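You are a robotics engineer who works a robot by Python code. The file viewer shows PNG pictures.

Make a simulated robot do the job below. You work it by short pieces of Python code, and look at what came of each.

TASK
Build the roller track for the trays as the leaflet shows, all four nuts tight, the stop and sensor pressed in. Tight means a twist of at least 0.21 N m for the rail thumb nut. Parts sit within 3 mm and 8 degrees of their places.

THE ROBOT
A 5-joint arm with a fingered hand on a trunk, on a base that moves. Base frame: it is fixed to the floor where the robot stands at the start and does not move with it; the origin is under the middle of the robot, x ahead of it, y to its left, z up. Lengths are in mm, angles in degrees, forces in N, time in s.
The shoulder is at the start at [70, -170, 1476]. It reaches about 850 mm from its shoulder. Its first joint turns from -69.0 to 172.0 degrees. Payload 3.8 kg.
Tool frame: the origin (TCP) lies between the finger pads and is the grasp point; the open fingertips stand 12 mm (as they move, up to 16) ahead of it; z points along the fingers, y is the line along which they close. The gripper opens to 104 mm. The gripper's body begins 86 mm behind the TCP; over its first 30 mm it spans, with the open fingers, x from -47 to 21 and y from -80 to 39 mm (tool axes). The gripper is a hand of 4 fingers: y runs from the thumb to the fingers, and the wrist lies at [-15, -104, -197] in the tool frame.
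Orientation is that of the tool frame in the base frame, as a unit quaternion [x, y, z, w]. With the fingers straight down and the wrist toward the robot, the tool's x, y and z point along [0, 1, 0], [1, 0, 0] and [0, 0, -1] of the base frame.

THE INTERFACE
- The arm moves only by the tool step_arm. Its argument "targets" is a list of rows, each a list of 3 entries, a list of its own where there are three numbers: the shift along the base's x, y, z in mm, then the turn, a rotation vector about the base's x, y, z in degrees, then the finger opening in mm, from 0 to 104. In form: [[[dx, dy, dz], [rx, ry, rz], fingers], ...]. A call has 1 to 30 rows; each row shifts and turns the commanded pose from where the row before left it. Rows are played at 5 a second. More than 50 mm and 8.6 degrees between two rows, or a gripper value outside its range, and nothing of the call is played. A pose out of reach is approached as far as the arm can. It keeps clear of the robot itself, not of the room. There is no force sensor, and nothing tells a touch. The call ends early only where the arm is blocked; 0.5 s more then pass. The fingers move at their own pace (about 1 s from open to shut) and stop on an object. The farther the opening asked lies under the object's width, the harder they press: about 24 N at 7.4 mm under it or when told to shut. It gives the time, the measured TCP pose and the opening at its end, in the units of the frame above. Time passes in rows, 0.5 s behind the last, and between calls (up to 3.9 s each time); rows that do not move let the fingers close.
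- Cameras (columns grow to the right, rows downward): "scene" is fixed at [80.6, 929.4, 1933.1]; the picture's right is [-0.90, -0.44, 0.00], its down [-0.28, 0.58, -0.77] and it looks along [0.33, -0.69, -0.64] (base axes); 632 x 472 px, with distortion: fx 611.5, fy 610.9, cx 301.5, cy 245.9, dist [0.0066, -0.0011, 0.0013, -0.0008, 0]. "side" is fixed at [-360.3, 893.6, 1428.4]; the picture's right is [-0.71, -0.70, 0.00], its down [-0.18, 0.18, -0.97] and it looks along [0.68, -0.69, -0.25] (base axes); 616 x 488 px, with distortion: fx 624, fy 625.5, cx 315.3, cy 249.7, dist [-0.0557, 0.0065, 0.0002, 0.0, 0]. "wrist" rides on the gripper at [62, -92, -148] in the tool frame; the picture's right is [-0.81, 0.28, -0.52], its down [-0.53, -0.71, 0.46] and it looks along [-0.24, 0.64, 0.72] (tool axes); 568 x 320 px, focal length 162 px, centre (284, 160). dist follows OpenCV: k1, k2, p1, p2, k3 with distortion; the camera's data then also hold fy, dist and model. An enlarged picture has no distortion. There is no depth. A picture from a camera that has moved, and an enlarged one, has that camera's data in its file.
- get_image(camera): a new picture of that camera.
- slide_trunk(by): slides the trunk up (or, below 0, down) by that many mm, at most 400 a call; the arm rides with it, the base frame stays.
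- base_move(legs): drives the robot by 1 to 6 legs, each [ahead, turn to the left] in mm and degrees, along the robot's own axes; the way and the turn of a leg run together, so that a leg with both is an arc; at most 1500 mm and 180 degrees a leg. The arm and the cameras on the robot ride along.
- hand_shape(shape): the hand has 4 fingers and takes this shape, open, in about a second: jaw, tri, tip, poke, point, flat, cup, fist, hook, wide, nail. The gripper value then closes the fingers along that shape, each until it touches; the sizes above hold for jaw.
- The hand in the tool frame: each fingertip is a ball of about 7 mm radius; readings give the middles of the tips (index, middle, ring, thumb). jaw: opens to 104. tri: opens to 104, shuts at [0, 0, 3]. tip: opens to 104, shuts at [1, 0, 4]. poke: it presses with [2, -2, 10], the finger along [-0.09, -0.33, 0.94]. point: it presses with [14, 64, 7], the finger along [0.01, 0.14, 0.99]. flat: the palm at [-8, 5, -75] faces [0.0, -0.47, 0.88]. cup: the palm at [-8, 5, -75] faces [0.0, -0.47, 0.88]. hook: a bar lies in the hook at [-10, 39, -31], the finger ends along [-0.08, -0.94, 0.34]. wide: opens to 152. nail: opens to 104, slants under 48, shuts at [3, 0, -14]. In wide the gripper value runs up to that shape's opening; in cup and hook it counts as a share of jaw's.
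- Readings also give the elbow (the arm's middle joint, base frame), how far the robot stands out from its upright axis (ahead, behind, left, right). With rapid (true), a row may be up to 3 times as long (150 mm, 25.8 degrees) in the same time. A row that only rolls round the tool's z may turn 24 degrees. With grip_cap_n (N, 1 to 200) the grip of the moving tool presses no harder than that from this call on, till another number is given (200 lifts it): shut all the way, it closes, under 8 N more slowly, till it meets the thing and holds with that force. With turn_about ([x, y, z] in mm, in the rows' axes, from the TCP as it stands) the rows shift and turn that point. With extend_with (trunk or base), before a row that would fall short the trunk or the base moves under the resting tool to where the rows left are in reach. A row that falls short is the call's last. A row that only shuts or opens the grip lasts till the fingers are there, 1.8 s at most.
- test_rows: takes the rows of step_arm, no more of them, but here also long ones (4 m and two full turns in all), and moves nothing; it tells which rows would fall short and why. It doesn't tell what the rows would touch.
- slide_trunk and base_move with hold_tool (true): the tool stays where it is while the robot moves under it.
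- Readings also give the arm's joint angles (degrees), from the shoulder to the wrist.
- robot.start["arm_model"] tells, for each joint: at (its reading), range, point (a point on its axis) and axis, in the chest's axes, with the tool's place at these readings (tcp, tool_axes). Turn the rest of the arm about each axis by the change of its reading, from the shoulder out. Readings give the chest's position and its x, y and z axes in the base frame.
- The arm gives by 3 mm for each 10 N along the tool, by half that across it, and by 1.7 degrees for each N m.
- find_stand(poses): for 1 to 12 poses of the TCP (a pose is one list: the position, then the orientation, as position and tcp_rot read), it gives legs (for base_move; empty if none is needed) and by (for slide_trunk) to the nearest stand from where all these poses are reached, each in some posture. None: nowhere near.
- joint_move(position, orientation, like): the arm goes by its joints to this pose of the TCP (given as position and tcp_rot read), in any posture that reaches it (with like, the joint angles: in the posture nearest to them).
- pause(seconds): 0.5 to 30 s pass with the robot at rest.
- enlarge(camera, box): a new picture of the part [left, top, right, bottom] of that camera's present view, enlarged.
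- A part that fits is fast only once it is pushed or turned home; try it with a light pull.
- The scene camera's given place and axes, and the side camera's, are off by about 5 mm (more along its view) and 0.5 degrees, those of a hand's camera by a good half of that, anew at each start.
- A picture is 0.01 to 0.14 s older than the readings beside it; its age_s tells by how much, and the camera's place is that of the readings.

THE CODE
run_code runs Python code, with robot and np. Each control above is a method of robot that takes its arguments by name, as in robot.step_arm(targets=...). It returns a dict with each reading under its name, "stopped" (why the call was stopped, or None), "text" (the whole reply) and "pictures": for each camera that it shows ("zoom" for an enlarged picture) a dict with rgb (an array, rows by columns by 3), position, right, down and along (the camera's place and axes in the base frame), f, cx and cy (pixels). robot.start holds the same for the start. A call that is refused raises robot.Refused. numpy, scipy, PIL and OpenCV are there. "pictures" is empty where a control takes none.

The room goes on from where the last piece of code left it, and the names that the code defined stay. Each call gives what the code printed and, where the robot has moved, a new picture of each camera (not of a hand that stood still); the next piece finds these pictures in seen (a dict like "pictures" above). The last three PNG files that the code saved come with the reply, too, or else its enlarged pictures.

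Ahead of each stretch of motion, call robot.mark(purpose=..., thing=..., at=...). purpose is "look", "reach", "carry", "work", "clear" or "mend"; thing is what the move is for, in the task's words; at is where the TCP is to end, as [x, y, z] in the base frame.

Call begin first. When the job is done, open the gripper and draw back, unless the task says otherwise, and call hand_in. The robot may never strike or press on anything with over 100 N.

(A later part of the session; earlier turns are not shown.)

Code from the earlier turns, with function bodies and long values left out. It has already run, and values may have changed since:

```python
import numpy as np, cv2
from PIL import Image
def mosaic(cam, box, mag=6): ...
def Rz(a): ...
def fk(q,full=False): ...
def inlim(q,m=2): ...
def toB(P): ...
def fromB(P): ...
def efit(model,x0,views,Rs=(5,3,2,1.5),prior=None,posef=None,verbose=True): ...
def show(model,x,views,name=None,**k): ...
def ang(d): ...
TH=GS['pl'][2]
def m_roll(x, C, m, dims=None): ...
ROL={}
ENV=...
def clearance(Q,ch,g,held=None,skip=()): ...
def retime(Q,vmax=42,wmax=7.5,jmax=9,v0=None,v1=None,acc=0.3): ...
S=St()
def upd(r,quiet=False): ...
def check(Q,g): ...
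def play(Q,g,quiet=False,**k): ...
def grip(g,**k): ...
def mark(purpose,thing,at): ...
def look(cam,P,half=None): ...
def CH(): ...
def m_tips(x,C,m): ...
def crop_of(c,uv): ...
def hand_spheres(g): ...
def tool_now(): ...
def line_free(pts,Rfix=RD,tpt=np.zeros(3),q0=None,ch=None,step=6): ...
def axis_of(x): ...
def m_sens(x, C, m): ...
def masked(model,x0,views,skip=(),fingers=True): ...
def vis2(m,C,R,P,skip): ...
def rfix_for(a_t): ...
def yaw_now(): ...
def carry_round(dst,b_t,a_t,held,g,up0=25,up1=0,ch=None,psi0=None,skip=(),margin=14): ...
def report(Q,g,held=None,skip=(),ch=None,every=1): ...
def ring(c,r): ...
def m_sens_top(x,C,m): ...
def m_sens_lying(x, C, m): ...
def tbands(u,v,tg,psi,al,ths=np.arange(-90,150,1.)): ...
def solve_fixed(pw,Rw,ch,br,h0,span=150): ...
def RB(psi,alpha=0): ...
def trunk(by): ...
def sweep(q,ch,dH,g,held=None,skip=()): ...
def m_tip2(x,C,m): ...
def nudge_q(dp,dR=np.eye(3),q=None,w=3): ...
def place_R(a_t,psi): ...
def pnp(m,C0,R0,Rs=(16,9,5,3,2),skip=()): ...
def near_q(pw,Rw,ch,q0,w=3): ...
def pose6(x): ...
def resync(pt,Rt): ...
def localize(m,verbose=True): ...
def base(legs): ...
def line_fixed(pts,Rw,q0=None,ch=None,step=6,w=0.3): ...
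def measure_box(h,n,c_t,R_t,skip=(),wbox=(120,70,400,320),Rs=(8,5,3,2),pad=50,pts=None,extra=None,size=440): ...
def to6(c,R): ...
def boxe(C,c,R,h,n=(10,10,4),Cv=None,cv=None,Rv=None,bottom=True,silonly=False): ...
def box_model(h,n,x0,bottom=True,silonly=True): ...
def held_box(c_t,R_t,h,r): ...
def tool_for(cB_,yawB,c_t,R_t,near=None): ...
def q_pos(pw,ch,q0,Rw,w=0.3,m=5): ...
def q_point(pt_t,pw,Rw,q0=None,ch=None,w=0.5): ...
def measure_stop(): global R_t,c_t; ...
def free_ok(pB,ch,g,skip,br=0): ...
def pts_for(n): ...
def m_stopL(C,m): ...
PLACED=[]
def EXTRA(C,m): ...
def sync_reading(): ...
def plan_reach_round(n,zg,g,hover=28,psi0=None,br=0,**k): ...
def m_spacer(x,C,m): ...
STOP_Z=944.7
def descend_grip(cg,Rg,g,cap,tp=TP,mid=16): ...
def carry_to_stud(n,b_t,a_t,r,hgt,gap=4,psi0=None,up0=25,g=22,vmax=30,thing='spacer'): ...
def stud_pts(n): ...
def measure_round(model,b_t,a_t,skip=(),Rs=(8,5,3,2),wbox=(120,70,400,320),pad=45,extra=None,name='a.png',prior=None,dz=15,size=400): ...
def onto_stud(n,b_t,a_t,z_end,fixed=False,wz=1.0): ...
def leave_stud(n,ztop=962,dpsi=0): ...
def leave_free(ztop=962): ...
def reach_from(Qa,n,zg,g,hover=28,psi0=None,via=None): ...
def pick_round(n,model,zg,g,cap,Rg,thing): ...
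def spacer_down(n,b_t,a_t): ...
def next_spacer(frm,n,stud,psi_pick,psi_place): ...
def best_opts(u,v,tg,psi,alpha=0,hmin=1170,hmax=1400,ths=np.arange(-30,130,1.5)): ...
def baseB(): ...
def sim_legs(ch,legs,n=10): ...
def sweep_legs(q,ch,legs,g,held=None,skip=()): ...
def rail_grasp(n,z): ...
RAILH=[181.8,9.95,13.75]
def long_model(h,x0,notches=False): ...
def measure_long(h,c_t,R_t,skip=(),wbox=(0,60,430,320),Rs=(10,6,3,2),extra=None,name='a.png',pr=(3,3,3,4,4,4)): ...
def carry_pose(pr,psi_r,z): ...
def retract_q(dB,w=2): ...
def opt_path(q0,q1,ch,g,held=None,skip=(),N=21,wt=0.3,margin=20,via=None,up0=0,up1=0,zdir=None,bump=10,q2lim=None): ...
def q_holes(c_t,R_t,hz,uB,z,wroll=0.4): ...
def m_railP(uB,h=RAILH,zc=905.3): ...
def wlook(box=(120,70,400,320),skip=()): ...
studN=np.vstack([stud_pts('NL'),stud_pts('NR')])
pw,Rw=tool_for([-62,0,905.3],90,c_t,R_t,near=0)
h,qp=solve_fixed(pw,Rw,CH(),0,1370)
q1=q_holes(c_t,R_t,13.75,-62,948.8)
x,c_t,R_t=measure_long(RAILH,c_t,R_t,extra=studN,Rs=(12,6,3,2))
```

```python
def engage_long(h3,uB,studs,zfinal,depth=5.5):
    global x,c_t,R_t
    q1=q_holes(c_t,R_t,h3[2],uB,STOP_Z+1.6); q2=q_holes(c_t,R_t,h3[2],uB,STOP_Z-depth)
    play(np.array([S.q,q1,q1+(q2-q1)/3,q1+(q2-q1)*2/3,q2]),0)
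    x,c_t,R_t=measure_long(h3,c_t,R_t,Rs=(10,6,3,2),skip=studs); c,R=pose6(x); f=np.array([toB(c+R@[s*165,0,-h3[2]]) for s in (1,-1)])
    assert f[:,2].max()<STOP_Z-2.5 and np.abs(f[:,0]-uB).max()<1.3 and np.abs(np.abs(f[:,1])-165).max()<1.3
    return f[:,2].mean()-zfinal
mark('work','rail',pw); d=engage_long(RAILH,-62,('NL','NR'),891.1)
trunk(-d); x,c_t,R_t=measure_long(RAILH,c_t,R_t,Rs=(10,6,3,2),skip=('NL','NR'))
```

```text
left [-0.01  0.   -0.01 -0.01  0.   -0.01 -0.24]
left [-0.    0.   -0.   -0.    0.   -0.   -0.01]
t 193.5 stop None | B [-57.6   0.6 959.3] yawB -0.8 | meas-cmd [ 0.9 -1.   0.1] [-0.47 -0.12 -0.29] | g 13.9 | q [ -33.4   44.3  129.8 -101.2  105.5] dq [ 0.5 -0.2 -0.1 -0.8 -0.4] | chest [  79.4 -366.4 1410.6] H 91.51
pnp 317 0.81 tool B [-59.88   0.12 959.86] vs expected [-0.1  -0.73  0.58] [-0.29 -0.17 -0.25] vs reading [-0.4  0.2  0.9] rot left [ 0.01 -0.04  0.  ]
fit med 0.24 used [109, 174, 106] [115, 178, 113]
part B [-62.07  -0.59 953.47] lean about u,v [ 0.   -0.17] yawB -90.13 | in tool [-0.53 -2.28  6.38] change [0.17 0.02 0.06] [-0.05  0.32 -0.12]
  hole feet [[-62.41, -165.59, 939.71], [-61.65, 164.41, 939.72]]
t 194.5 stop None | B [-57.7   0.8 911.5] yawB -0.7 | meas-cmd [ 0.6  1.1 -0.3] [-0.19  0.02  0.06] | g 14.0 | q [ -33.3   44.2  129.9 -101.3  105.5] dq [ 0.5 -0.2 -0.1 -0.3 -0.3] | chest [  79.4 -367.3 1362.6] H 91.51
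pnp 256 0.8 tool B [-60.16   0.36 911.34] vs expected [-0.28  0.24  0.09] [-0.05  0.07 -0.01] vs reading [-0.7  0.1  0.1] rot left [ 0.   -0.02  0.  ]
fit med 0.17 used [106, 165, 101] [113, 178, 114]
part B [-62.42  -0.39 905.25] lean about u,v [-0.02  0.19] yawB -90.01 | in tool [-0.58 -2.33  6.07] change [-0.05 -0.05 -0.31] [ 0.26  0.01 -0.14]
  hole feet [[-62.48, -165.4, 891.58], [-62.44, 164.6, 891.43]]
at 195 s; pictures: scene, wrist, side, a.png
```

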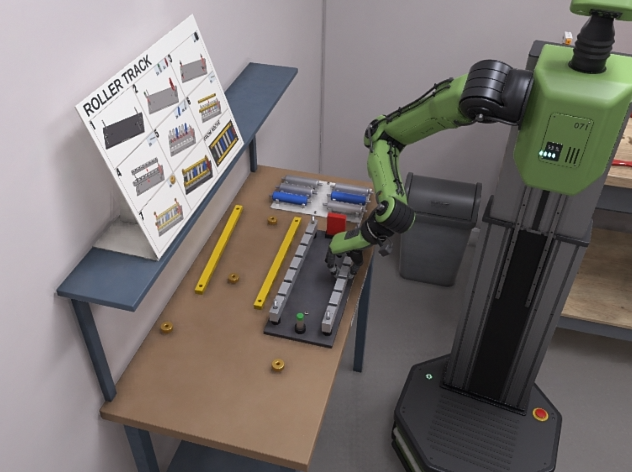

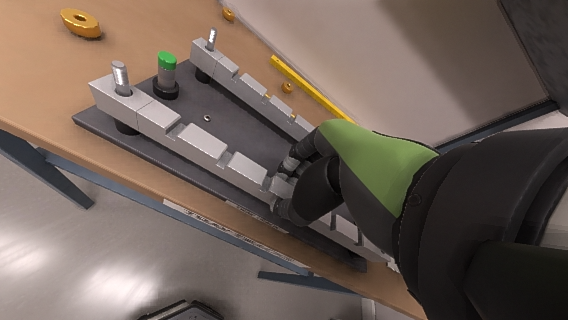

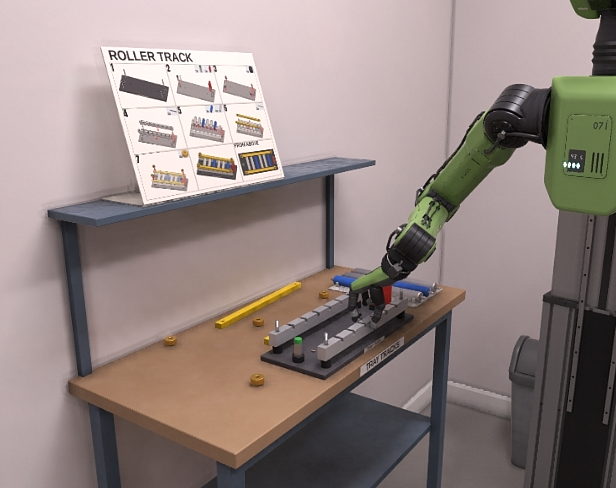

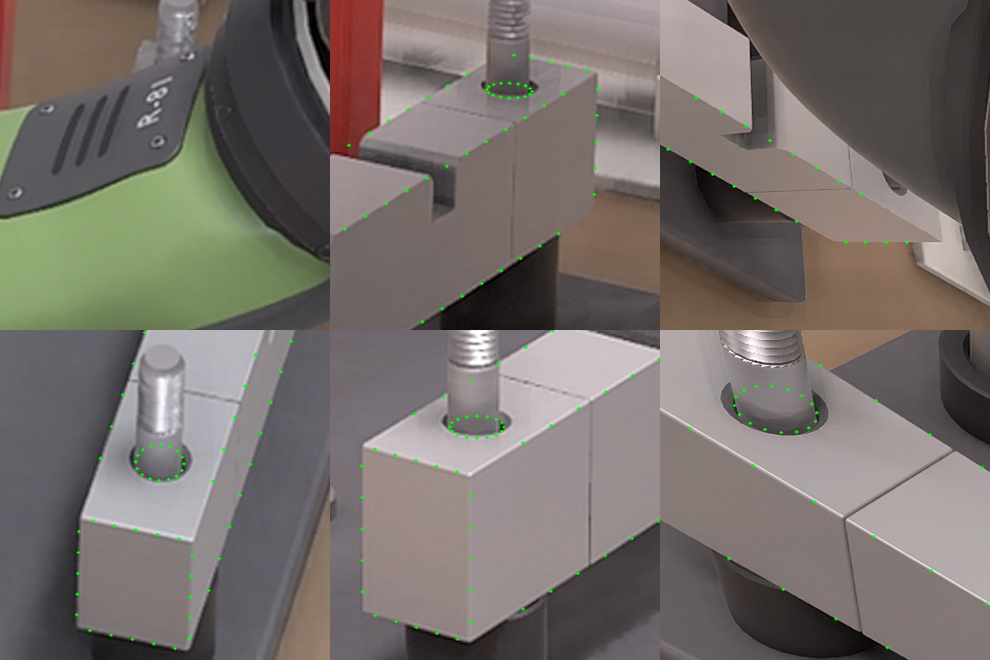

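```python
ENV['railN']=([-62,0,905.3],[10,182,14],0,0); PLACED.append(m_railP(-62.3)); S.held=None
def hand_spheres(g):
    y=g/2+7; L=[]
    for x in (9,-9): L+=[[x,y,4.3,7.2],[x,y+9.5,-8.5,8.5],[x,y*0.8+15,-21,8],[x,y*0.65+20,-34,9.5],[x,y*0.3+24,-55,10],[x,24,-75,12]]
    L+=[[0,-y,3.3,7.2],[0,-y-5.5,-7,7.5],[0,-y*0.9-13.5,-17,9.5],[0,-y*0.75-20,-33,9.5],[2,-y*0.6-27,-50,13],[0,-35,-75,19],[-25,-5,-55,9],[-27,15,-48,9],[-12,0,-95,30],[-12,-35,-115,35],[-15,-71,-153,42],[62,-92,-148,26],[-15,-104,-197,52]]
    return np.array(L,float)
def sdf(P,skip=()):
    names=[k for k in ENV if k not in skip]; D=[]
    for k in names:
        c,h,yaw,r=ENV[k]; d=(P-np.array(c))@Rz(yaw); q=np.abs(d)-np.array(h)
        if k[0]=='r' and k[1] in 'NFP': dxy=np.sqrt(d[...,1]**2+d[...,2]**2)-14; dz=q[...,0]
        else: dxy=np.sqrt(np.maximum(q[...,0],0)**2+np.maximum(q[...,1],0)**2)+np.minimum(np.maximum(q[...,0],q[...,1]),0)-r; dz=q[...,2]
        D.append(np.sqrt(np.maximum(dxy,0)**2+np.maximum(dz,0)**2)+np.minimum(np.maximum(dxy,dz),0))
    D=np.array(D); return D.min(0),D.argmin(0),names
RC_T=np.array([0,-1.2,5.2])
def roll_pick(n): Rg=RB(90+ROL[n][3]-TH); return np.array([*ROL[n][:2],877.0])-Rg@RC_T,Rg
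def roll_place(v): Rg=RB(90); return fromB([-0.3,v,913.8])-Rg@RC_T,Rg
for nme,(pw_,Rw_) in [(n,roll_pick(n)) for n in ('rF1','rF2','rF3','rN1','rN2','rN3')]+[(v,roll_place(v)) for v in (-120,-24,120)]:
    s=f'{nme}: '
    for t in range(6,84,3):
        ch=(CH()[0],Rz(TH+t)); h,q=solve_fixed(pw_,Rw_,ch,1,1230,span=130)
        if h and inlim(q,8):
            cs=[clearance(q,(np.array([*ch[0][:2],h+d]),ch[1]),33,skip=[k for k in ENV if k not in('shelf','leaflet')])[0] for d in (0,35)]
            s+=f'[{t} h{h:.0f} q2 {q[1]:.0f} q4 {q[2]:.0f} c{cs[0]:.0f}/{cs[1]:.0f}] '
    print(s)
```

```text
rF1: [33 h1127 q2 121 q4 71 c48/23] [36 h1168 q2 116 q4 70 c45/20] [39 h1199 q2 112 q4 69 c42/17] [42 h1224 q2 107 q4 67 c40/16] [45 h1245 q2 103 q4 65 c39/15] [48 h1263 q2 99 q4 63 c38/14] [51 h1278 q2 95 q4 60 c38/13] 
rF2: [30 h1117 q2 121 q4 66 c54/24] [33 h1159 q2 116 q4 66 c50/24] [36 h1190 q2 112 q4 65 c48/24] [39 h1215 q2 107 q4 63 c46/22] [42 h1236 q2 103 q4 61 c44/21] [45 h1253 q2 99 q4 59 c44/20] 
rF3: [30 h1138 q2 117 q4 60 c58/28] [33 h1171 q2 113 q4 59 c55/28] [36 h1197 q2 108 q4 58 c53/28] [39 h1218 q2 104 q4 56 c52/28] 
rN1: [18 h1154 q2 130 q4 109 c155/139] [21 h1200 q2 124 q4 108 c155/139] [24 h1235 q2 119 q4 106 c155/139] [27 h1262 q2 114 q4 105 c155/139] [30 h1285 q2 110 q4 103 c155/139] 
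rN2: [15 h1167 q2 128 q4 104 c155/139] [18 h1210 q2 123 q4 103 c155/139] [21 h1242 q2 118 q4 101 c155/139] [24 h1268 q2 114 q4 99 c155/139] 
rN3: [9 h1106 q2 133 q4 99 c156/140] [12 h1170 q2 128 q4 98 c156/140] [15 h1211 q2 123 q4 97 c156/140] [18 h1242 q2 118 q4 95 c156/140] [21 h1267 q2 114 q4 94 c156/140] 
-120: [36 h1172 q2 131 q4 122 c144/133] [39 h1221 q2 125 q4 120 c142/133] [42 h1257 q2 119 q4 119 c139/133] [45 h1286 q2 113 q4 117 c138/133] [48 h1311 q2 107 q4 115 c137/133] [51 h1333 q2 102 q4 113 c137/133] [54 h1353 q2 96 q4 111 c137/133] 
-24: [45 h1138 q2 136 q4 121 c144/133] [48 h1195 q2 129 q4 121 c138/133] [51 h1235 q2 122 q4 120 c132/132] [54 h1266 q2 116 q4 118 c128/130] [57 h1293 q2 110 q4 116 c126/129] [60 h1317 q2 104 q4 114 c126/129] [63 h1339 q2 98 q4 112 c126/129] 
120: [60 h1142 q2 138 q4 113 c140/133] [63 h1192 q2 131 q4 113 c134/133] [66 h1228 q2 125 q4 112 c128/128] [69 h1259 q2 118 q4 111 c124/124] [72 h1285 q2 112 q4 110 c122/122] [75 h1309 q2 106 q4 108 c120/120] [78 h1331 q2 100 q4 106 c120/120]
at 195 s; pictures: none, as the robot has not moved
```

```python
pA,RA=roll_pick('rF1'); chA=(CH()[0],Rz(TH+43)); hA,qA=solve_fixed(pA,RA,chA,1,1220); hc=hA+35; print(hA,qA.round())
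pB,RBw=roll_place(-120); hB,qB=solve_fixed(pB,RBw,(CH()[0],Rz(TH+37.3)),1,1200); print(hB,qB.round())
ch=CH(); print('mid config now at',toB(ch[0]+ch[1]@fk(qB)[0]).round())
chc=(np.array([*ch[0][:2],hc]),ch[1]); c,chn=sweep_legs(qB,chc,[[0,43-baseB()[1]]],38)
p,R=tool_now(); Qa=np.array([q_pos(p+[0,0,d],CH(),S.q,R) for d in (0,12,24)]); Qa[0]=S.q
Qb=opt_path(Qa[-1],qB,CH(),38,wt=0.15,margin=25,up0=10,bump=20); Q=retime(np.vstack([Qa,Qb[1:]]),vmax=40,wmax=7.5,jmax=7); report(Q,38,every=3); print(check(Q,38),len(Q))
```

```text
1231.2327546859692 [-55. 106.  66.  51.  67.]
1195.54547678354 [-40. 128. 121.   7.  89.]
mid config now at [-184.  206. 1086.]
sweep (49.8, 'NL', 0, 6, 3) ends [-492. -182. 1266.] 43.0 tcp [[-73.0, 83.0], [-9.0, -70.0]]
   [-60.   0. 911.] yaw -1 tilt 2 q [ -33.   44.  130. -101.  105.] clear 7 railN 12
   [-58.  20. 946.] yaw 6 tilt 4 q [ -34.   50.  135. -101.  105.] clear 17 railN 12
   [-64.  78. 977.] yaw 27 tilt 9 q [-37.  61. 138. -85. 102.] clear 46 railN 12
   [ -82.  130. 1005.] yaw 49 tilt 12 q [-39.  73. 138. -68.  98.] clear 56 NL 6
   [-109.  172. 1031.] yaw 71 tilt 14 q [-39.  87. 136. -51.  95.] clear 86 NL 12
   [-139.  202. 1053.] yaw 94 tilt 13 q [-39. 101. 132. -32.  93.] clear 116 NL 12
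   [-166.  213. 1072.] yaw 116 tilt 8 q [-39. 116. 127. -12.  91.] clear 124 leaflet 29
   [-183.  208. 1084.] yaw 133 tilt 1 q [-40. 127. 122.   5.  89.] clear 152 leaflet 29
   [-184.  206. 1086.] yaw 134 tilt 0 q [-40. 128. 121.   7.  89.] clear 156 leaflet 29
every row is in reach 23
at 195 s; pictures: scene, wrist, side
```

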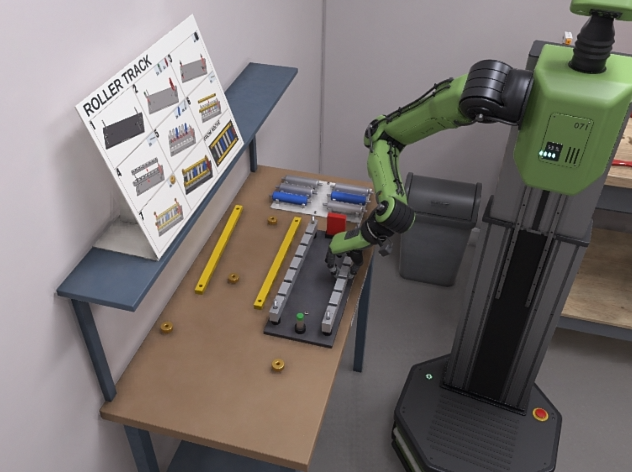

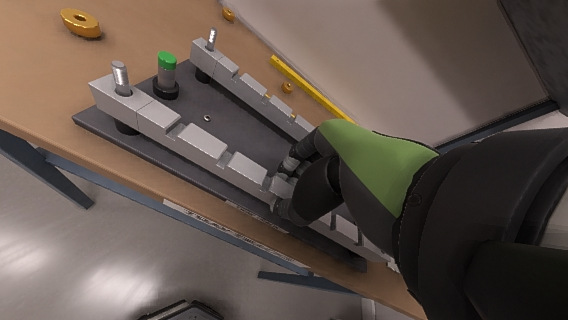

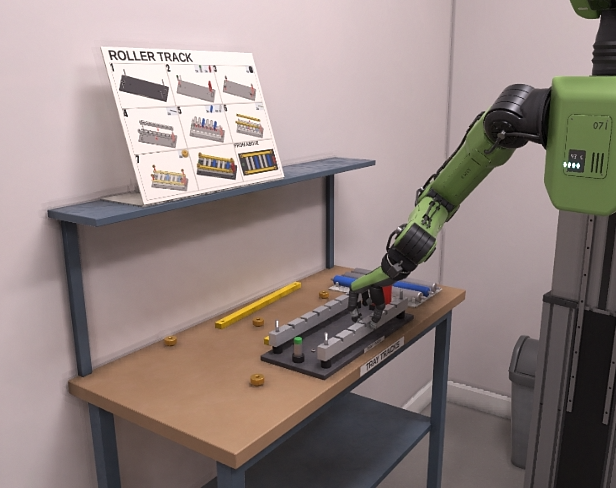

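```python
import inspect
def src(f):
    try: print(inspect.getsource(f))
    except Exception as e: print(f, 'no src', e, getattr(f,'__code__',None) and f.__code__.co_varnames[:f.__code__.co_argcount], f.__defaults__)
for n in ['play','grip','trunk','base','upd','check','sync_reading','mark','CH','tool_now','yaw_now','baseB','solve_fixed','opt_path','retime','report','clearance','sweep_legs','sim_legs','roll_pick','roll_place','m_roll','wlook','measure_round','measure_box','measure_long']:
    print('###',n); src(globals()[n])
print(len(Q), S.q, Q[0], Q[-1])
```

```text
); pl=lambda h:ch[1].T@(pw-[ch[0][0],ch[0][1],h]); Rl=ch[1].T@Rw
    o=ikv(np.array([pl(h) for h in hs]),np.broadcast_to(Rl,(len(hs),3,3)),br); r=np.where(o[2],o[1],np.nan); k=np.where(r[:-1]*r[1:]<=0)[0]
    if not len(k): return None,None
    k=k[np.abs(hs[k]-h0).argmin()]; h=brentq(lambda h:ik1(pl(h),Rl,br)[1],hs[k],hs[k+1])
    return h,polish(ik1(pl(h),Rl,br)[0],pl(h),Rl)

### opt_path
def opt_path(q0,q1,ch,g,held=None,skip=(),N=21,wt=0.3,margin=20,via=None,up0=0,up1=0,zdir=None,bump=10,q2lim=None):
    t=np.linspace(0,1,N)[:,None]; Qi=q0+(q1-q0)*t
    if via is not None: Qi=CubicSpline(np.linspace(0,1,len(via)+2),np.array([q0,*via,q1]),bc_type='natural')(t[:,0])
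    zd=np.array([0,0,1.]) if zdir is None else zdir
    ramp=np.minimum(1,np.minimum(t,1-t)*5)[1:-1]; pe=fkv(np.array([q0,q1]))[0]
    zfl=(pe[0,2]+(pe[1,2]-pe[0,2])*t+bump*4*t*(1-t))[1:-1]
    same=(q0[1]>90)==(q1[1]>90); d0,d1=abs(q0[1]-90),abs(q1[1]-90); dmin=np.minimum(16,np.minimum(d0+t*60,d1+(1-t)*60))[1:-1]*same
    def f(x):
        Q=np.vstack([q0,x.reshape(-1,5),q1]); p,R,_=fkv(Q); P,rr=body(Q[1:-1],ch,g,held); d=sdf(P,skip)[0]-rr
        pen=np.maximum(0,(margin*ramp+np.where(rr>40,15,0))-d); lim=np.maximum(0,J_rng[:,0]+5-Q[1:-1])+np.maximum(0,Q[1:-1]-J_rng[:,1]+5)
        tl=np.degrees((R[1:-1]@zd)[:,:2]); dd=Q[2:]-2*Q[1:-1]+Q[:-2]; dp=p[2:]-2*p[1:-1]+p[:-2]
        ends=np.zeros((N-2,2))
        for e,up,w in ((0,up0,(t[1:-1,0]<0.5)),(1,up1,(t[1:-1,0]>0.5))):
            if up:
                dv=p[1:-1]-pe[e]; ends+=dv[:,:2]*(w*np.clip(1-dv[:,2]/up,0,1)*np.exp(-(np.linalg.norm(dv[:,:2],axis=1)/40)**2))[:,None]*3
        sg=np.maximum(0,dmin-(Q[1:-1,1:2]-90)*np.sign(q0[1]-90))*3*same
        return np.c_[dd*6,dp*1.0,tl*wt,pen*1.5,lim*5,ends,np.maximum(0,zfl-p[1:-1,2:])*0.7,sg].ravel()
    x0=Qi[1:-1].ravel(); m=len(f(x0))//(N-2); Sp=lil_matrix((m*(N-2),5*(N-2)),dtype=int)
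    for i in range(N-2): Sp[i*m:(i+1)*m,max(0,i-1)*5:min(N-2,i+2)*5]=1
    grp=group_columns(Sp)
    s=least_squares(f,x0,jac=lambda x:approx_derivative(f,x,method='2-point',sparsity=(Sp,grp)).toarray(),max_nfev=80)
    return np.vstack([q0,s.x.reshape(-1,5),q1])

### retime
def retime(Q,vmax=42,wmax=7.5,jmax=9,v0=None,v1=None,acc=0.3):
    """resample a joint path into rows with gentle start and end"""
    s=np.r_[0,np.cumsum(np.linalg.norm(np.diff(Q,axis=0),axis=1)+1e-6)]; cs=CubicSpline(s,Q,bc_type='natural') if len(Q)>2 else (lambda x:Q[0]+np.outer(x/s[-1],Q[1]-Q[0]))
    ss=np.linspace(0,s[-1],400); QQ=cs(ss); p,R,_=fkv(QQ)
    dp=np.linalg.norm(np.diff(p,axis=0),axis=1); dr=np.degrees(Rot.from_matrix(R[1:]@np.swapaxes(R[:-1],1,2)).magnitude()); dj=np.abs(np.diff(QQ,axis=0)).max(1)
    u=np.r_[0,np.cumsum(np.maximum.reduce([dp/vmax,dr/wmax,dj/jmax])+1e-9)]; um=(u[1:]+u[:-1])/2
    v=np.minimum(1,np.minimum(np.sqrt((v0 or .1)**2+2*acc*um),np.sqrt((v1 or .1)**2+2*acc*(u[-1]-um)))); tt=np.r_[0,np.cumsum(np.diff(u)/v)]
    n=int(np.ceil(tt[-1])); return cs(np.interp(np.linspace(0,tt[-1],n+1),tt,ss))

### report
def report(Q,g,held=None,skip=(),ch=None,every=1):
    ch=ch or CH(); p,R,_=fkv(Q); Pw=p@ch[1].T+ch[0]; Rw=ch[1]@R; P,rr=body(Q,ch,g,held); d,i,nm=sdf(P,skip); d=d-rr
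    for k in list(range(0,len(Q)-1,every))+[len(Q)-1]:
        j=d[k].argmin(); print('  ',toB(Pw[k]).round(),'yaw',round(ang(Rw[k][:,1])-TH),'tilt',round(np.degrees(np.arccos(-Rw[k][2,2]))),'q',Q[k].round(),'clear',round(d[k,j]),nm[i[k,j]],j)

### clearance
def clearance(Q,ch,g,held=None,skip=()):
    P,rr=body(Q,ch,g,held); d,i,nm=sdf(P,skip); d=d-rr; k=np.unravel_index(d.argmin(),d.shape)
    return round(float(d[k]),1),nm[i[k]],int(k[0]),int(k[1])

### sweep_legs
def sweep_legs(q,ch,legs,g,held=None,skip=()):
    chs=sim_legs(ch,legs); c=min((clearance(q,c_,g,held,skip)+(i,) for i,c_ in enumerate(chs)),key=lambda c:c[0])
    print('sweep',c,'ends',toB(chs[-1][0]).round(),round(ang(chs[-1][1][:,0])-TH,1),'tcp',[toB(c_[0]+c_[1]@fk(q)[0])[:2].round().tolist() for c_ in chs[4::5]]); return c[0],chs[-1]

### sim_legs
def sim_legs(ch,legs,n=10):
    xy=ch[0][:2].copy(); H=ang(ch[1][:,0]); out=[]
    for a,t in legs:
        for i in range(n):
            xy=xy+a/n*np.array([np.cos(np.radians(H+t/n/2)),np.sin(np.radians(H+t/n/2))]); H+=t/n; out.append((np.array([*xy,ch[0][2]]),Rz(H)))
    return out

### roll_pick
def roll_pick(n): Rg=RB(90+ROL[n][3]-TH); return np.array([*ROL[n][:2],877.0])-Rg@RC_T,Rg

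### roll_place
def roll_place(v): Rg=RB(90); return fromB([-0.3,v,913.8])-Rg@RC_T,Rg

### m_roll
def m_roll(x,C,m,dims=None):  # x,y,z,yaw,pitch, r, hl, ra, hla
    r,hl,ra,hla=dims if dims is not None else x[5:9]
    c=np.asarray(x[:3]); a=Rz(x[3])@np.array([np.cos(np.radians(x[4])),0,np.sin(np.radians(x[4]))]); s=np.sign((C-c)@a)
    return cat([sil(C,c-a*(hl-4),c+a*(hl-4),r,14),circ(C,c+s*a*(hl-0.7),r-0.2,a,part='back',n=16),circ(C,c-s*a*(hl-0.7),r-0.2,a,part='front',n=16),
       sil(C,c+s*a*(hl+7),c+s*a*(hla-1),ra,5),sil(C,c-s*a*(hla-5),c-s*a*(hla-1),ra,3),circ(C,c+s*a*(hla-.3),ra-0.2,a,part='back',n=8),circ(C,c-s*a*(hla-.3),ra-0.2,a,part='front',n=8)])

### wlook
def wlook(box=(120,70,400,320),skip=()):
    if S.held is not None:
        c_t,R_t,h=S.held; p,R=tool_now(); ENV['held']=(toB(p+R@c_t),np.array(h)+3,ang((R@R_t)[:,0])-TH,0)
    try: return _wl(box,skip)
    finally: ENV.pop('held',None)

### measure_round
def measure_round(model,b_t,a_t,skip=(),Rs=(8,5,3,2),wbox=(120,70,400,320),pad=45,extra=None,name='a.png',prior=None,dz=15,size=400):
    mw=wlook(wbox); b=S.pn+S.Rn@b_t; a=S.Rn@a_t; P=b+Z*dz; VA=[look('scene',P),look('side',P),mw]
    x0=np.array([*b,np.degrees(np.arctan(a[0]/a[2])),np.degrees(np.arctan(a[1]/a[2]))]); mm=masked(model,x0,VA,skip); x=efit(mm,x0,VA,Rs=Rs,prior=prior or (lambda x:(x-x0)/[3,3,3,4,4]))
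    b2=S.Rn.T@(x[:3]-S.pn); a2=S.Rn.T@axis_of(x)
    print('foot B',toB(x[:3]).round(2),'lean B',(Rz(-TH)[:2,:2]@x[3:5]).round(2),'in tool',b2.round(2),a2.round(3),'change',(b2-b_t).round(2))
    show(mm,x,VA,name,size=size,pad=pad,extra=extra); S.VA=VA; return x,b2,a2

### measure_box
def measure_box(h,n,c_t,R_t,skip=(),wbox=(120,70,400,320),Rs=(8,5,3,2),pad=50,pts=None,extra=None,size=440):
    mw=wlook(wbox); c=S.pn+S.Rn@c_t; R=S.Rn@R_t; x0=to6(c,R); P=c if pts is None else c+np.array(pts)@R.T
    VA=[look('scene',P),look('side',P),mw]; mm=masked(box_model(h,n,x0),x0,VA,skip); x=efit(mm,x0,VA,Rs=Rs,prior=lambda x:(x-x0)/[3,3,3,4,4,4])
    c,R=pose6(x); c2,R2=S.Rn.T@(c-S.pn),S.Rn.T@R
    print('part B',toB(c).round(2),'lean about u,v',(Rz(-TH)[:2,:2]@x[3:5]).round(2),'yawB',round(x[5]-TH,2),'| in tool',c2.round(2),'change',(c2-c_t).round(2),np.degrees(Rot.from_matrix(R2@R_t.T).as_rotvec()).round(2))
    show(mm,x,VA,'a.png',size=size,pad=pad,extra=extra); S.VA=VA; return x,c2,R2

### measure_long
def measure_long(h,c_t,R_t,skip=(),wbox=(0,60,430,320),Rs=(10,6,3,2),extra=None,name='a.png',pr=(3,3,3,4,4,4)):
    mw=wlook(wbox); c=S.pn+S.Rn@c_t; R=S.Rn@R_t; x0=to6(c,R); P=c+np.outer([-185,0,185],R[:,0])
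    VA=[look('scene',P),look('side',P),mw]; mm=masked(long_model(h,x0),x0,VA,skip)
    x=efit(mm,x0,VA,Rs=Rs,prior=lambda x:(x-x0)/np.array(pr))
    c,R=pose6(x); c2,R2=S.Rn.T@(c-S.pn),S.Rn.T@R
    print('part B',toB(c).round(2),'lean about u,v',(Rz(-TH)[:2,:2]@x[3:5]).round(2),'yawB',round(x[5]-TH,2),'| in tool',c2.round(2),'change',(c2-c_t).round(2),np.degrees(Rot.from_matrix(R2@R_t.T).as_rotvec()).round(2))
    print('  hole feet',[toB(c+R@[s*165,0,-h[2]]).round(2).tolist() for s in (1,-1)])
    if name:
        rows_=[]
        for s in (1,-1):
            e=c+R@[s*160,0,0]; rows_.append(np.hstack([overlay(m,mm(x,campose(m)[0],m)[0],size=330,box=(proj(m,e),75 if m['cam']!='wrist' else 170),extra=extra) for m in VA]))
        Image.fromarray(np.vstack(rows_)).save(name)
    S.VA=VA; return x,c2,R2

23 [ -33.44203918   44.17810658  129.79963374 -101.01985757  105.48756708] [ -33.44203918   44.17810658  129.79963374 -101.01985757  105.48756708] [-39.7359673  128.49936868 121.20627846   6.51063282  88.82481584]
at 195 s; pictures: none, as the robot has not moved
```

```python
print(S.held, S.g, baseB(), CH()[0])
pA,RA=roll_pick('rF1')
report(Q,38,every=2)
pe=CH()[0]+CH()[1]@fk(Q[-1])[0]
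mark('clear','rail',pe); grip(38); S.held=None
play(Q,38)
print(baseB(),CH()[0])
```

```text
None 0.0 (array([-491.85310693, -181.97864854]), np.float64(81.59261561594347)) [  77.69330168 -368.29936631 1362.29532473]
   [-60.   0. 911.] yaw -1 tilt 2 q [ -33.   44.  130. -101.  105.] clear 7 railN 12
   [-60.   2. 939.] yaw 0 tilt 3 q [ -34.   47.  134. -106.  107.] clear 13 railN 12
   [-58.  40. 956.] yaw 13 tilt 5 q [-35.  53. 136. -95. 104.] clear 26 railN 12
   [-64.  78. 977.] yaw 27 tilt 9 q [-37.  61. 138. -85. 102.] clear 46 railN 12
   [-75. 113. 996.] yaw 41 tilt 11 q [-38.  69. 138. -74.  99.] clear 50 NL 0
   [ -90.  145. 1014.] yaw 56 tilt 13 q [-39.  78. 137. -62.  97.] clear 63 NL 6
   [-109.  172. 1031.] yaw 71 tilt 14 q [-39.  87. 136. -51.  95.] clear 86 NL 12
   [-129.  194. 1046.] yaw 87 tilt 13 q [-39.  96. 133. -38.  94.] clear 105 NL 12
   [-149.  208. 1060.] yaw 102 tilt 11 q [-39. 106. 130. -25.  92.] clear 118 leaflet 29
   [-166.  213. 1072.] yaw 116 tilt 8 q [-39. 116. 127. -12.  91.] clear 124 leaflet 29
   [-179.  210. 1082.] yaw 129 tilt 3 q [-39. 125. 123.   1.  89.] clear 145 leaflet 29
   [-184.  206. 1086.] yaw 134 tilt 0 q [-40. 128. 121.   7.  89.] clear 156 leaflet 29
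t 195.8 stop None | B [-59.5   0.7 909.7] yawB -1.0 | meas-cmd [ 0.3  0.5 -3.3] [-0.09  0.2  -0.19] | g 39.1 | q [ -33.4   44.   129.6 -100.9  105.4] dq [ 0.  -0.2 -0.2  0.1 -0.1] | chest [  78.1 -368.3 1364.1] H 91.51
tips [[8.3, 25.2, 4.6], [-8.8, 26.3, 4.3], [-24.9, -7.5, -57.4], [0.1, -27.6, 3.0]]
t 200.9 stop None | B [-182.6  207.3 1085.6] yawB 134.2 | meas-cmd [ 0.3 -0.7  1.2] [ 0.04  0.15 -0.04] | g 39.3 | q [-39.6 128.4 121.3   6.5  88.8] dq [ 0.1 -0.1  0.1 -0.  -0. ] | chest [  78.7 -366.5 1360.9] H 91.51
(array([-491.85310693, -181.97864854]), np.float64(81.59261561594347)) [  77.69330168 -368.29936631 1362.29532473]
at 201 s; pictures: scene, wrist, side
```

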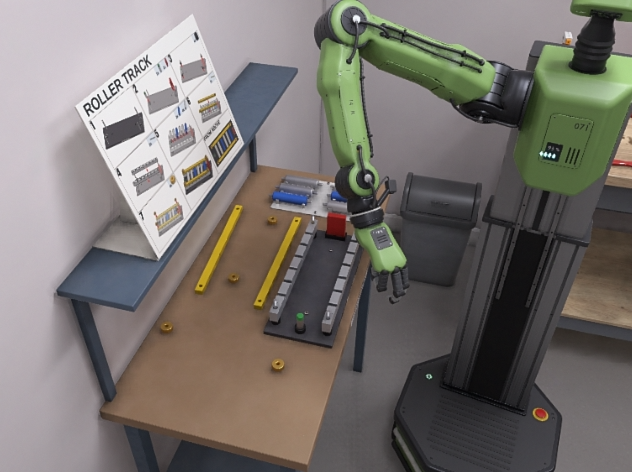

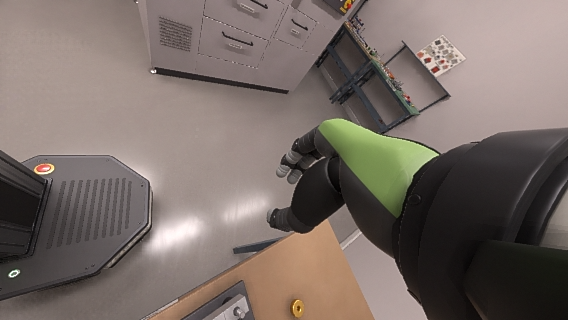

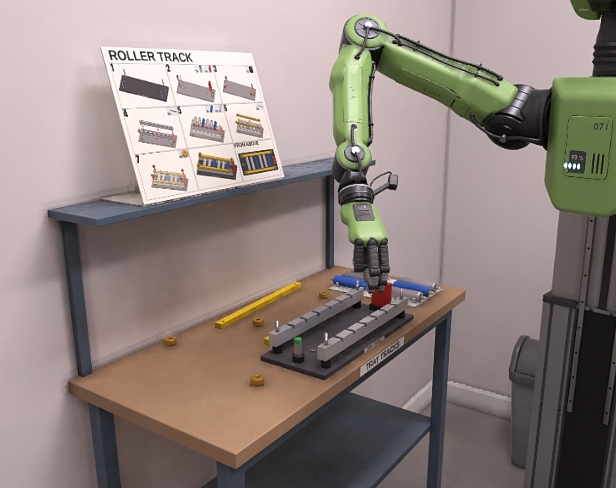

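```python
m1=mosaic('side',[100,40,290,210]); Image.fromarray(m1['rgb']).save('a.png')
m2=mosaic('side',[250,250,450,390]); Image.fromarray(m2['rgb']).save('b.png')
m3=mosaic('scene',[255,170,375,350]); Image.fromarray(m3['rgb']).save('c.png')
pA,RA=roll_pick('rF1')
ch=CH(); b,th=baseB()
for tht in (46,43,40):
    ch2=(np.array([*ch[0][:2],1266]),Rz(tht+TH))
    hA,qA=solve_fixed(pA,RA,ch2,1,1220); print(tht,hA,qA, hA and clearance(qA[None],(np.array([*ch[0][:2],hA]),ch2[1]),33,None,('rF1',)), hA and clearance(qA[None],(np.array([*ch[0][:2],hA+35]),ch2[1]),33,None,('rF1',)))
sweep_legs(S.q[None] if False else S.q,(np.array([*ch[0][:2],1266]),ch[1]),[[0,43-th]],38)
```

```text
46 1251.224007404524 [-56.12116212 101.4170612   64.26783815  50.80557812  65.22226587] (2.4, 'rF2', 0, 13) (14.3, 'shelf', 0, 25)
43 1231.2327546859692 [-54.82986213 105.64473851  66.27208609  50.75562079  67.17530968] (2.4, 'rF2', 0, 13) (15.3, 'shelf', 0, 25)
40 1207.5491638896365 [-53.17428099 110.01227487  68.03379675  51.17863998  69.37364602] (2.4, 'rF2', 0, 13) (16.8, 'shelf', 0, 25)
sweep (49.6, 'NL', 0, 6, 3) ends [-492. -182. 1266.] 43.0 tcp [[-73.0, 83.0], [-9.0, -70.0]]
at 201 s; pictures: a.png, b.png, c.png
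```

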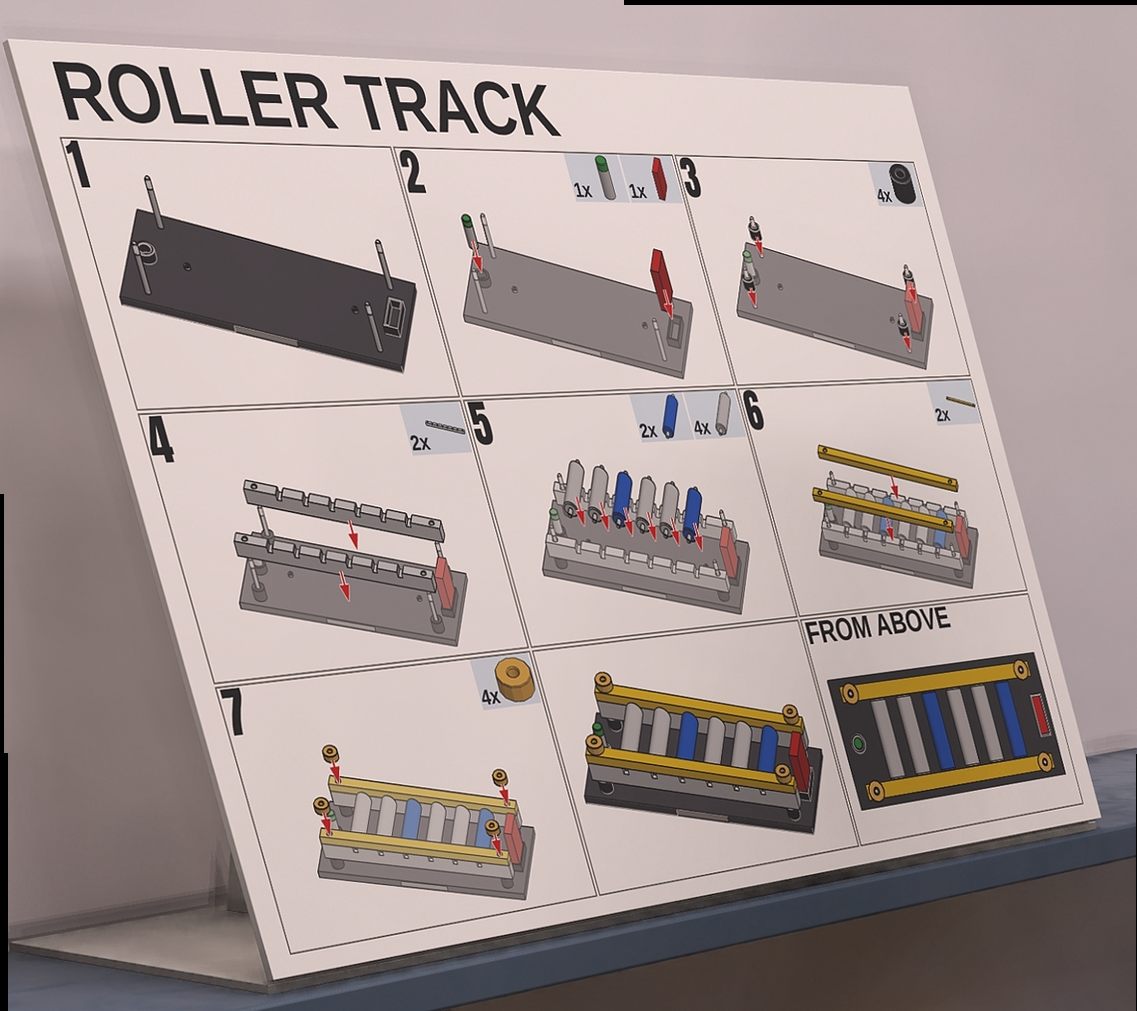

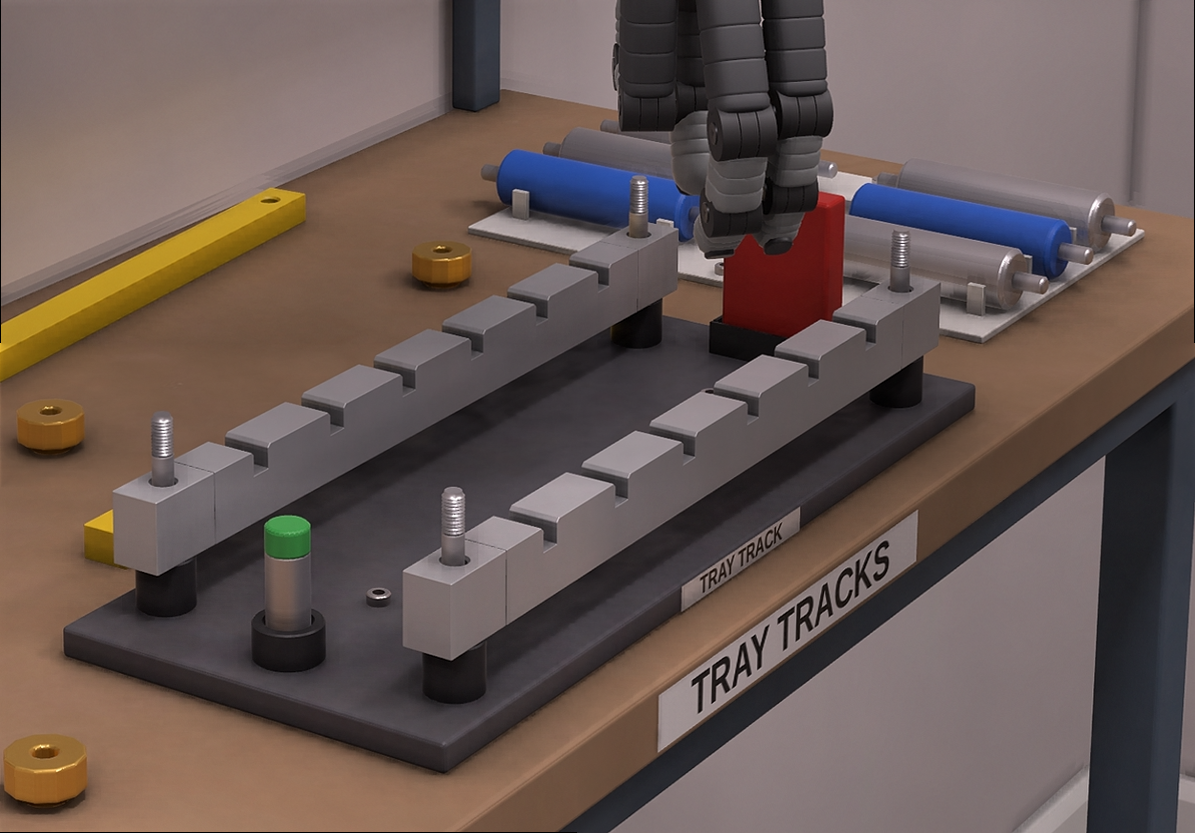

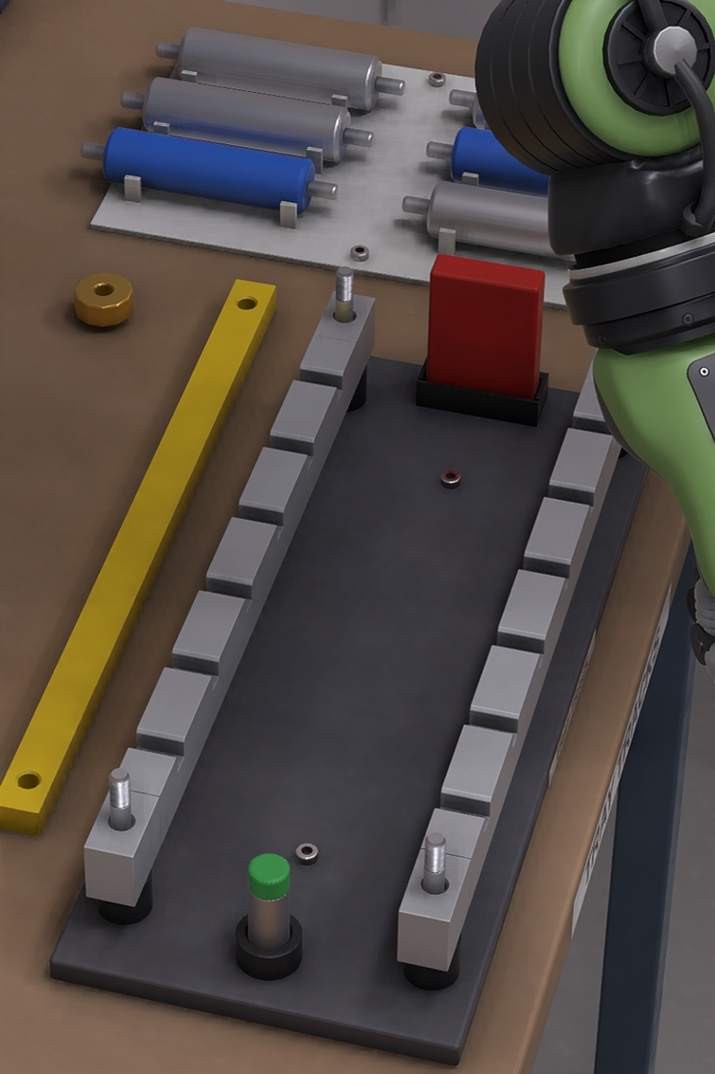

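```python
mark('reach','roller',pA)
b,th=baseB()
trunk(1266-CH()[0][2]); base([[0,43-th]])
print(baseB(),CH()[0])
mw=wlook()
print(baseB(),CH()[0])
hA,qA=solve_fixed(pA,RA,CH(),1,1220); print(hA,qA, CH()[0][2]-hA)
Q=opt_path(S.q,qA,CH(),33,up1=40,skip=()); report(Q,33,every=2)
```

```text
t 202.6 stop None | B [-183.3  207.4  990.5] yawB 134.2 | meas-cmd [0.5 0.8 2.1] [ 0.03  0.17 -0.1 ] | g 39.3 | q [-39.5 128.5 121.4   6.5  88.9] dq [ 0.2  0.   0.2 -0.   0.1] | chest [  77.8 -368.  1264.8] H 91.51
t 205.0 stop None | B [ -6.9 -76.5 988.6] yawB 94.9 | meas-cmd [-0.7  0.6  0.6] [0.24 0.03 0.05] | g 39.3 | q [-39.5 128.4 121.4   6.5  88.9] dq [ 0.2 -0.1  0.2 -0.   0.1] | chest [  78.8 -367.8 1264.6] H 52.08
(array([-492.52374556, -182.36965341]), np.float64(42.16491636474737)) [  77.1 -368.8 1266. ]
pnp 427 0.73 tool B [ -9.42 -76.6  987.87] vs expected [-1.3   1.23 -1.64] [ 0.23  0.13 -0.05] vs reading [-0.7  0.5 -0.4] rot left [0.06 0.25 0.17]
(array([-492.43722288, -181.76787973]), np.float64(42.16491636474737)) [  77.08161944 -368.19231597 1263.97753309]
1224.303527395615 [-54.3852112  106.8899013   66.63044421  50.98581924  67.810322  ] 39.674005697232815
   [ -9. -77. 988.] yaw 95 tilt 0 q [-40. 128. 122.   6.  89.] clear 64 railN 0
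   [-11. -74. 995.] yaw 97 tilt 1 q [-38. 128. 121.   8.  87.] clear 70 railN 0
   [ -12.  -73. 1002.] yaw 100 tilt 2 q [-37. 127. 121.  11.  85.] clear 77 railN 0
   [  -9.  -73. 1007.] yaw 102 tilt 4 q [-37. 126. 120.  14.  82.] clear 82 railN 0
   [  -3.  -75. 1010.] yaw 104 tilt 5 q [-36. 124. 118.  17.  80.] clear 87 railN 0
   [   8.  -82. 1008.] yaw 104 tilt 7 q [-36. 122. 115.  21.  78.] clear 82 stop 12
   [  25.  -94. 1001.] yaw 104 tilt 9 q [-38. 119. 110.  26.  76.] clear 66 FR 12
   [  49. -117.  988.] yaw 102 tilt 10 q [-40. 115. 103.  32.  73.] clear 35 FR 12
   [  80. -156.  966.] yaw 99 tilt 10 q [-43. 111.  94.  38.  71.] clear 19 FR 12
   [ 121. -217.  942.] yaw 96 tilt 7 q [-48. 109.  82.  45.  70.] clear 24 shelf 24
   [ 170. -311.  922.] yaw 90 tilt 0 q [-54. 107.  67.  51.  68.] clear 13 shelf 25
at 205 s; pictures: scene, wrist, side, 1758_zoom.png, 1759_zoom.png, 1760_zoom.png
```

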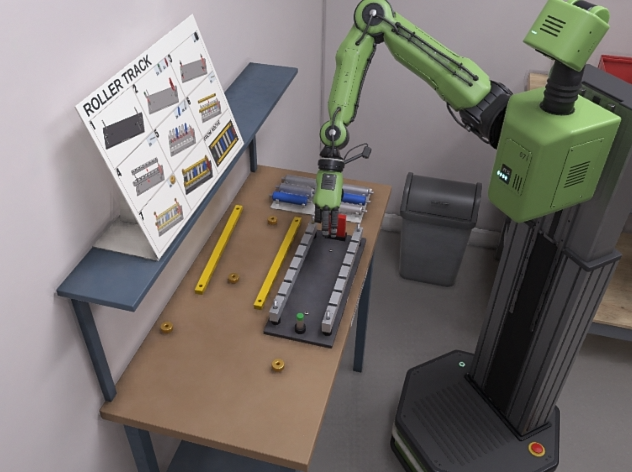

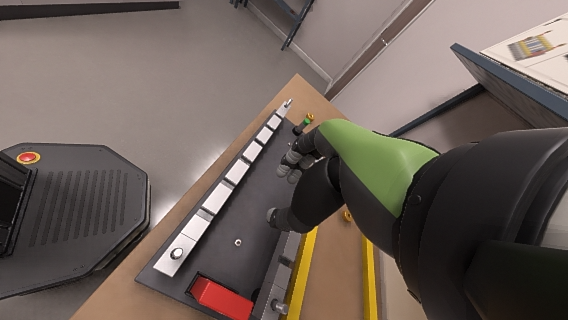

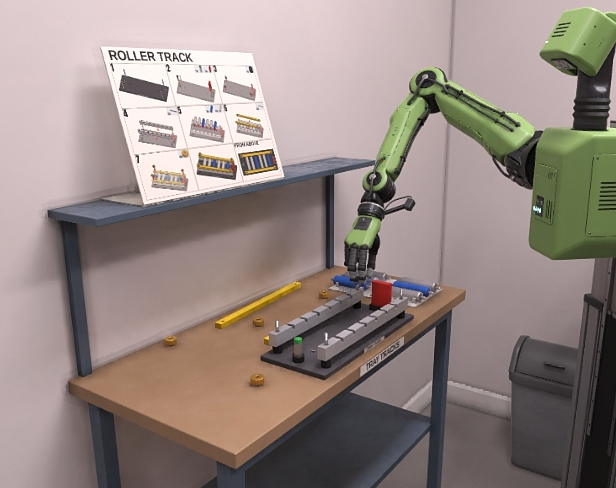

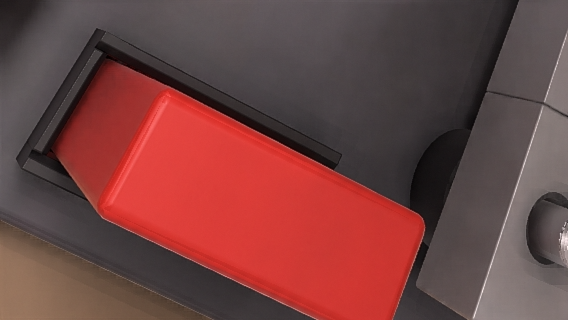

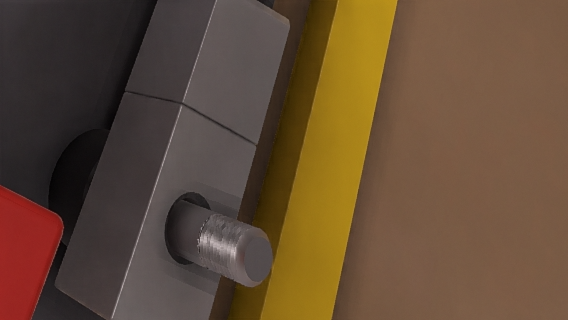

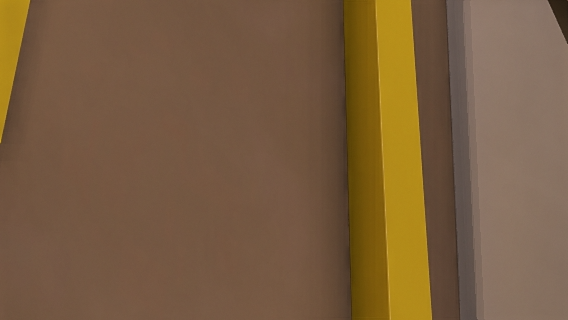

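```python
Q=opt_path(S.q,qA,CH(),33,up1=30,skip=('shelf',),margin=32,bump=16); Q=retime(Q); report(Q,33,every=2); print(check(Q,33), clearance(Q,CH(),33))
assert clearance(Q,CH(),33)[0]>10
play(Q,np.linspace(38,33,len(Q)-1))
RDIM=(14,50.5,3.95,65.4)
def mroll(x,C,m): return m_roll(x,C,m,dims=RDIM)
def measure_roll(c,yaw,pitch=0,skip=(),wbox=(120,70,400,320),Rs=(8,5,3,2),extra=None,name='a.png',pr=(3,3,3,4,4),frame_tool=None):
    mw=wlook(wbox)
    if frame_tool is not None:
        c=S.pn+S.Rn@frame_tool[0]; a=S.Rn@frame_tool[1]; yaw=ang(a); pitch=np.degrees(np.arcsin(a[2]))
    x0=np.array([*c,yaw,pitch]); P=c+np.outer([-68,0,68],Rz(yaw)[:,0])
    VA=[look('scene',P),look('side',P),mw]; mm=masked(mroll,x0,VA,skip); x=efit(mm,x0,VA,Rs=Rs,prior=lambda x:(x-x0)/np.array(pr))
    a=Rz(x[3])@np.array([np.cos(np.radians(x[4])),0,np.sin(np.radians(x[4]))]); c2=S.Rn.T@(x[:3]-S.pn); a2=S.Rn.T@a
    print('roller B',toB(x[:3]).round(2),'yawB',round(x[3]-TH,2),'pitch',round(x[4],2),'| in tool',c2.round(2),a2.round(3),'change',(x-x0).round(2))
    print('  axles',[toB(x[:3]+s*58*a).round(2).tolist() for s in (1,-1)])
    if name: show(mm,x,VA,name,size=480,pad=25,extra=extra)
    S.VA=VA; return x,c2,a2
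x,c_t,a_t=measure_roll(ROL['rF1'][:3],ROL['rF1'][3],skip=('rF1',))
print(S.tips)
```

```text
[ -9. -77. 988.] yaw 95 tilt 0 q [-40. 128. 122.   6.  89.] clear 64 railN 0
   [ 17. -84. 987.] yaw 95 tilt 1 q [-40. 127. 116.  12.  87.] clear 62 railF 6
   [  78. -116.  984.] yaw 95 tilt 2 q [-42. 123. 101.  27.  83.] clear 37 shelf 24
   [ 131. -172.  980.] yaw 95 tilt 4 q [-45. 118.  86.  41.  79.] clear -14 shelf 24
   [ 165. -241.  972.] yaw 92 tilt 5 q [-48. 112.  72.  52.  75.] clear -23 shelf 24
   [ 173. -304.  946.] yaw 89 tilt 4 q [-52. 107.  65.  56.  71.] clear 0 shelf 25
   [ 170. -311.  922.] yaw 90 tilt 0 q [-54. 107.  67.  51.  68.] clear 13 shelf 25
every row is in reach (-25.4, 'shelf', 7, 24)
Traceback (most recent call last):
  File "code100", line 2, in <module>
    assert clearance(Q,CH(),33)[0]>10
           ^^^^^^^^^^^^^^^^^^^^^^^^^^
AssertionError
at 205 s; pictures: scene, wrist, side
```

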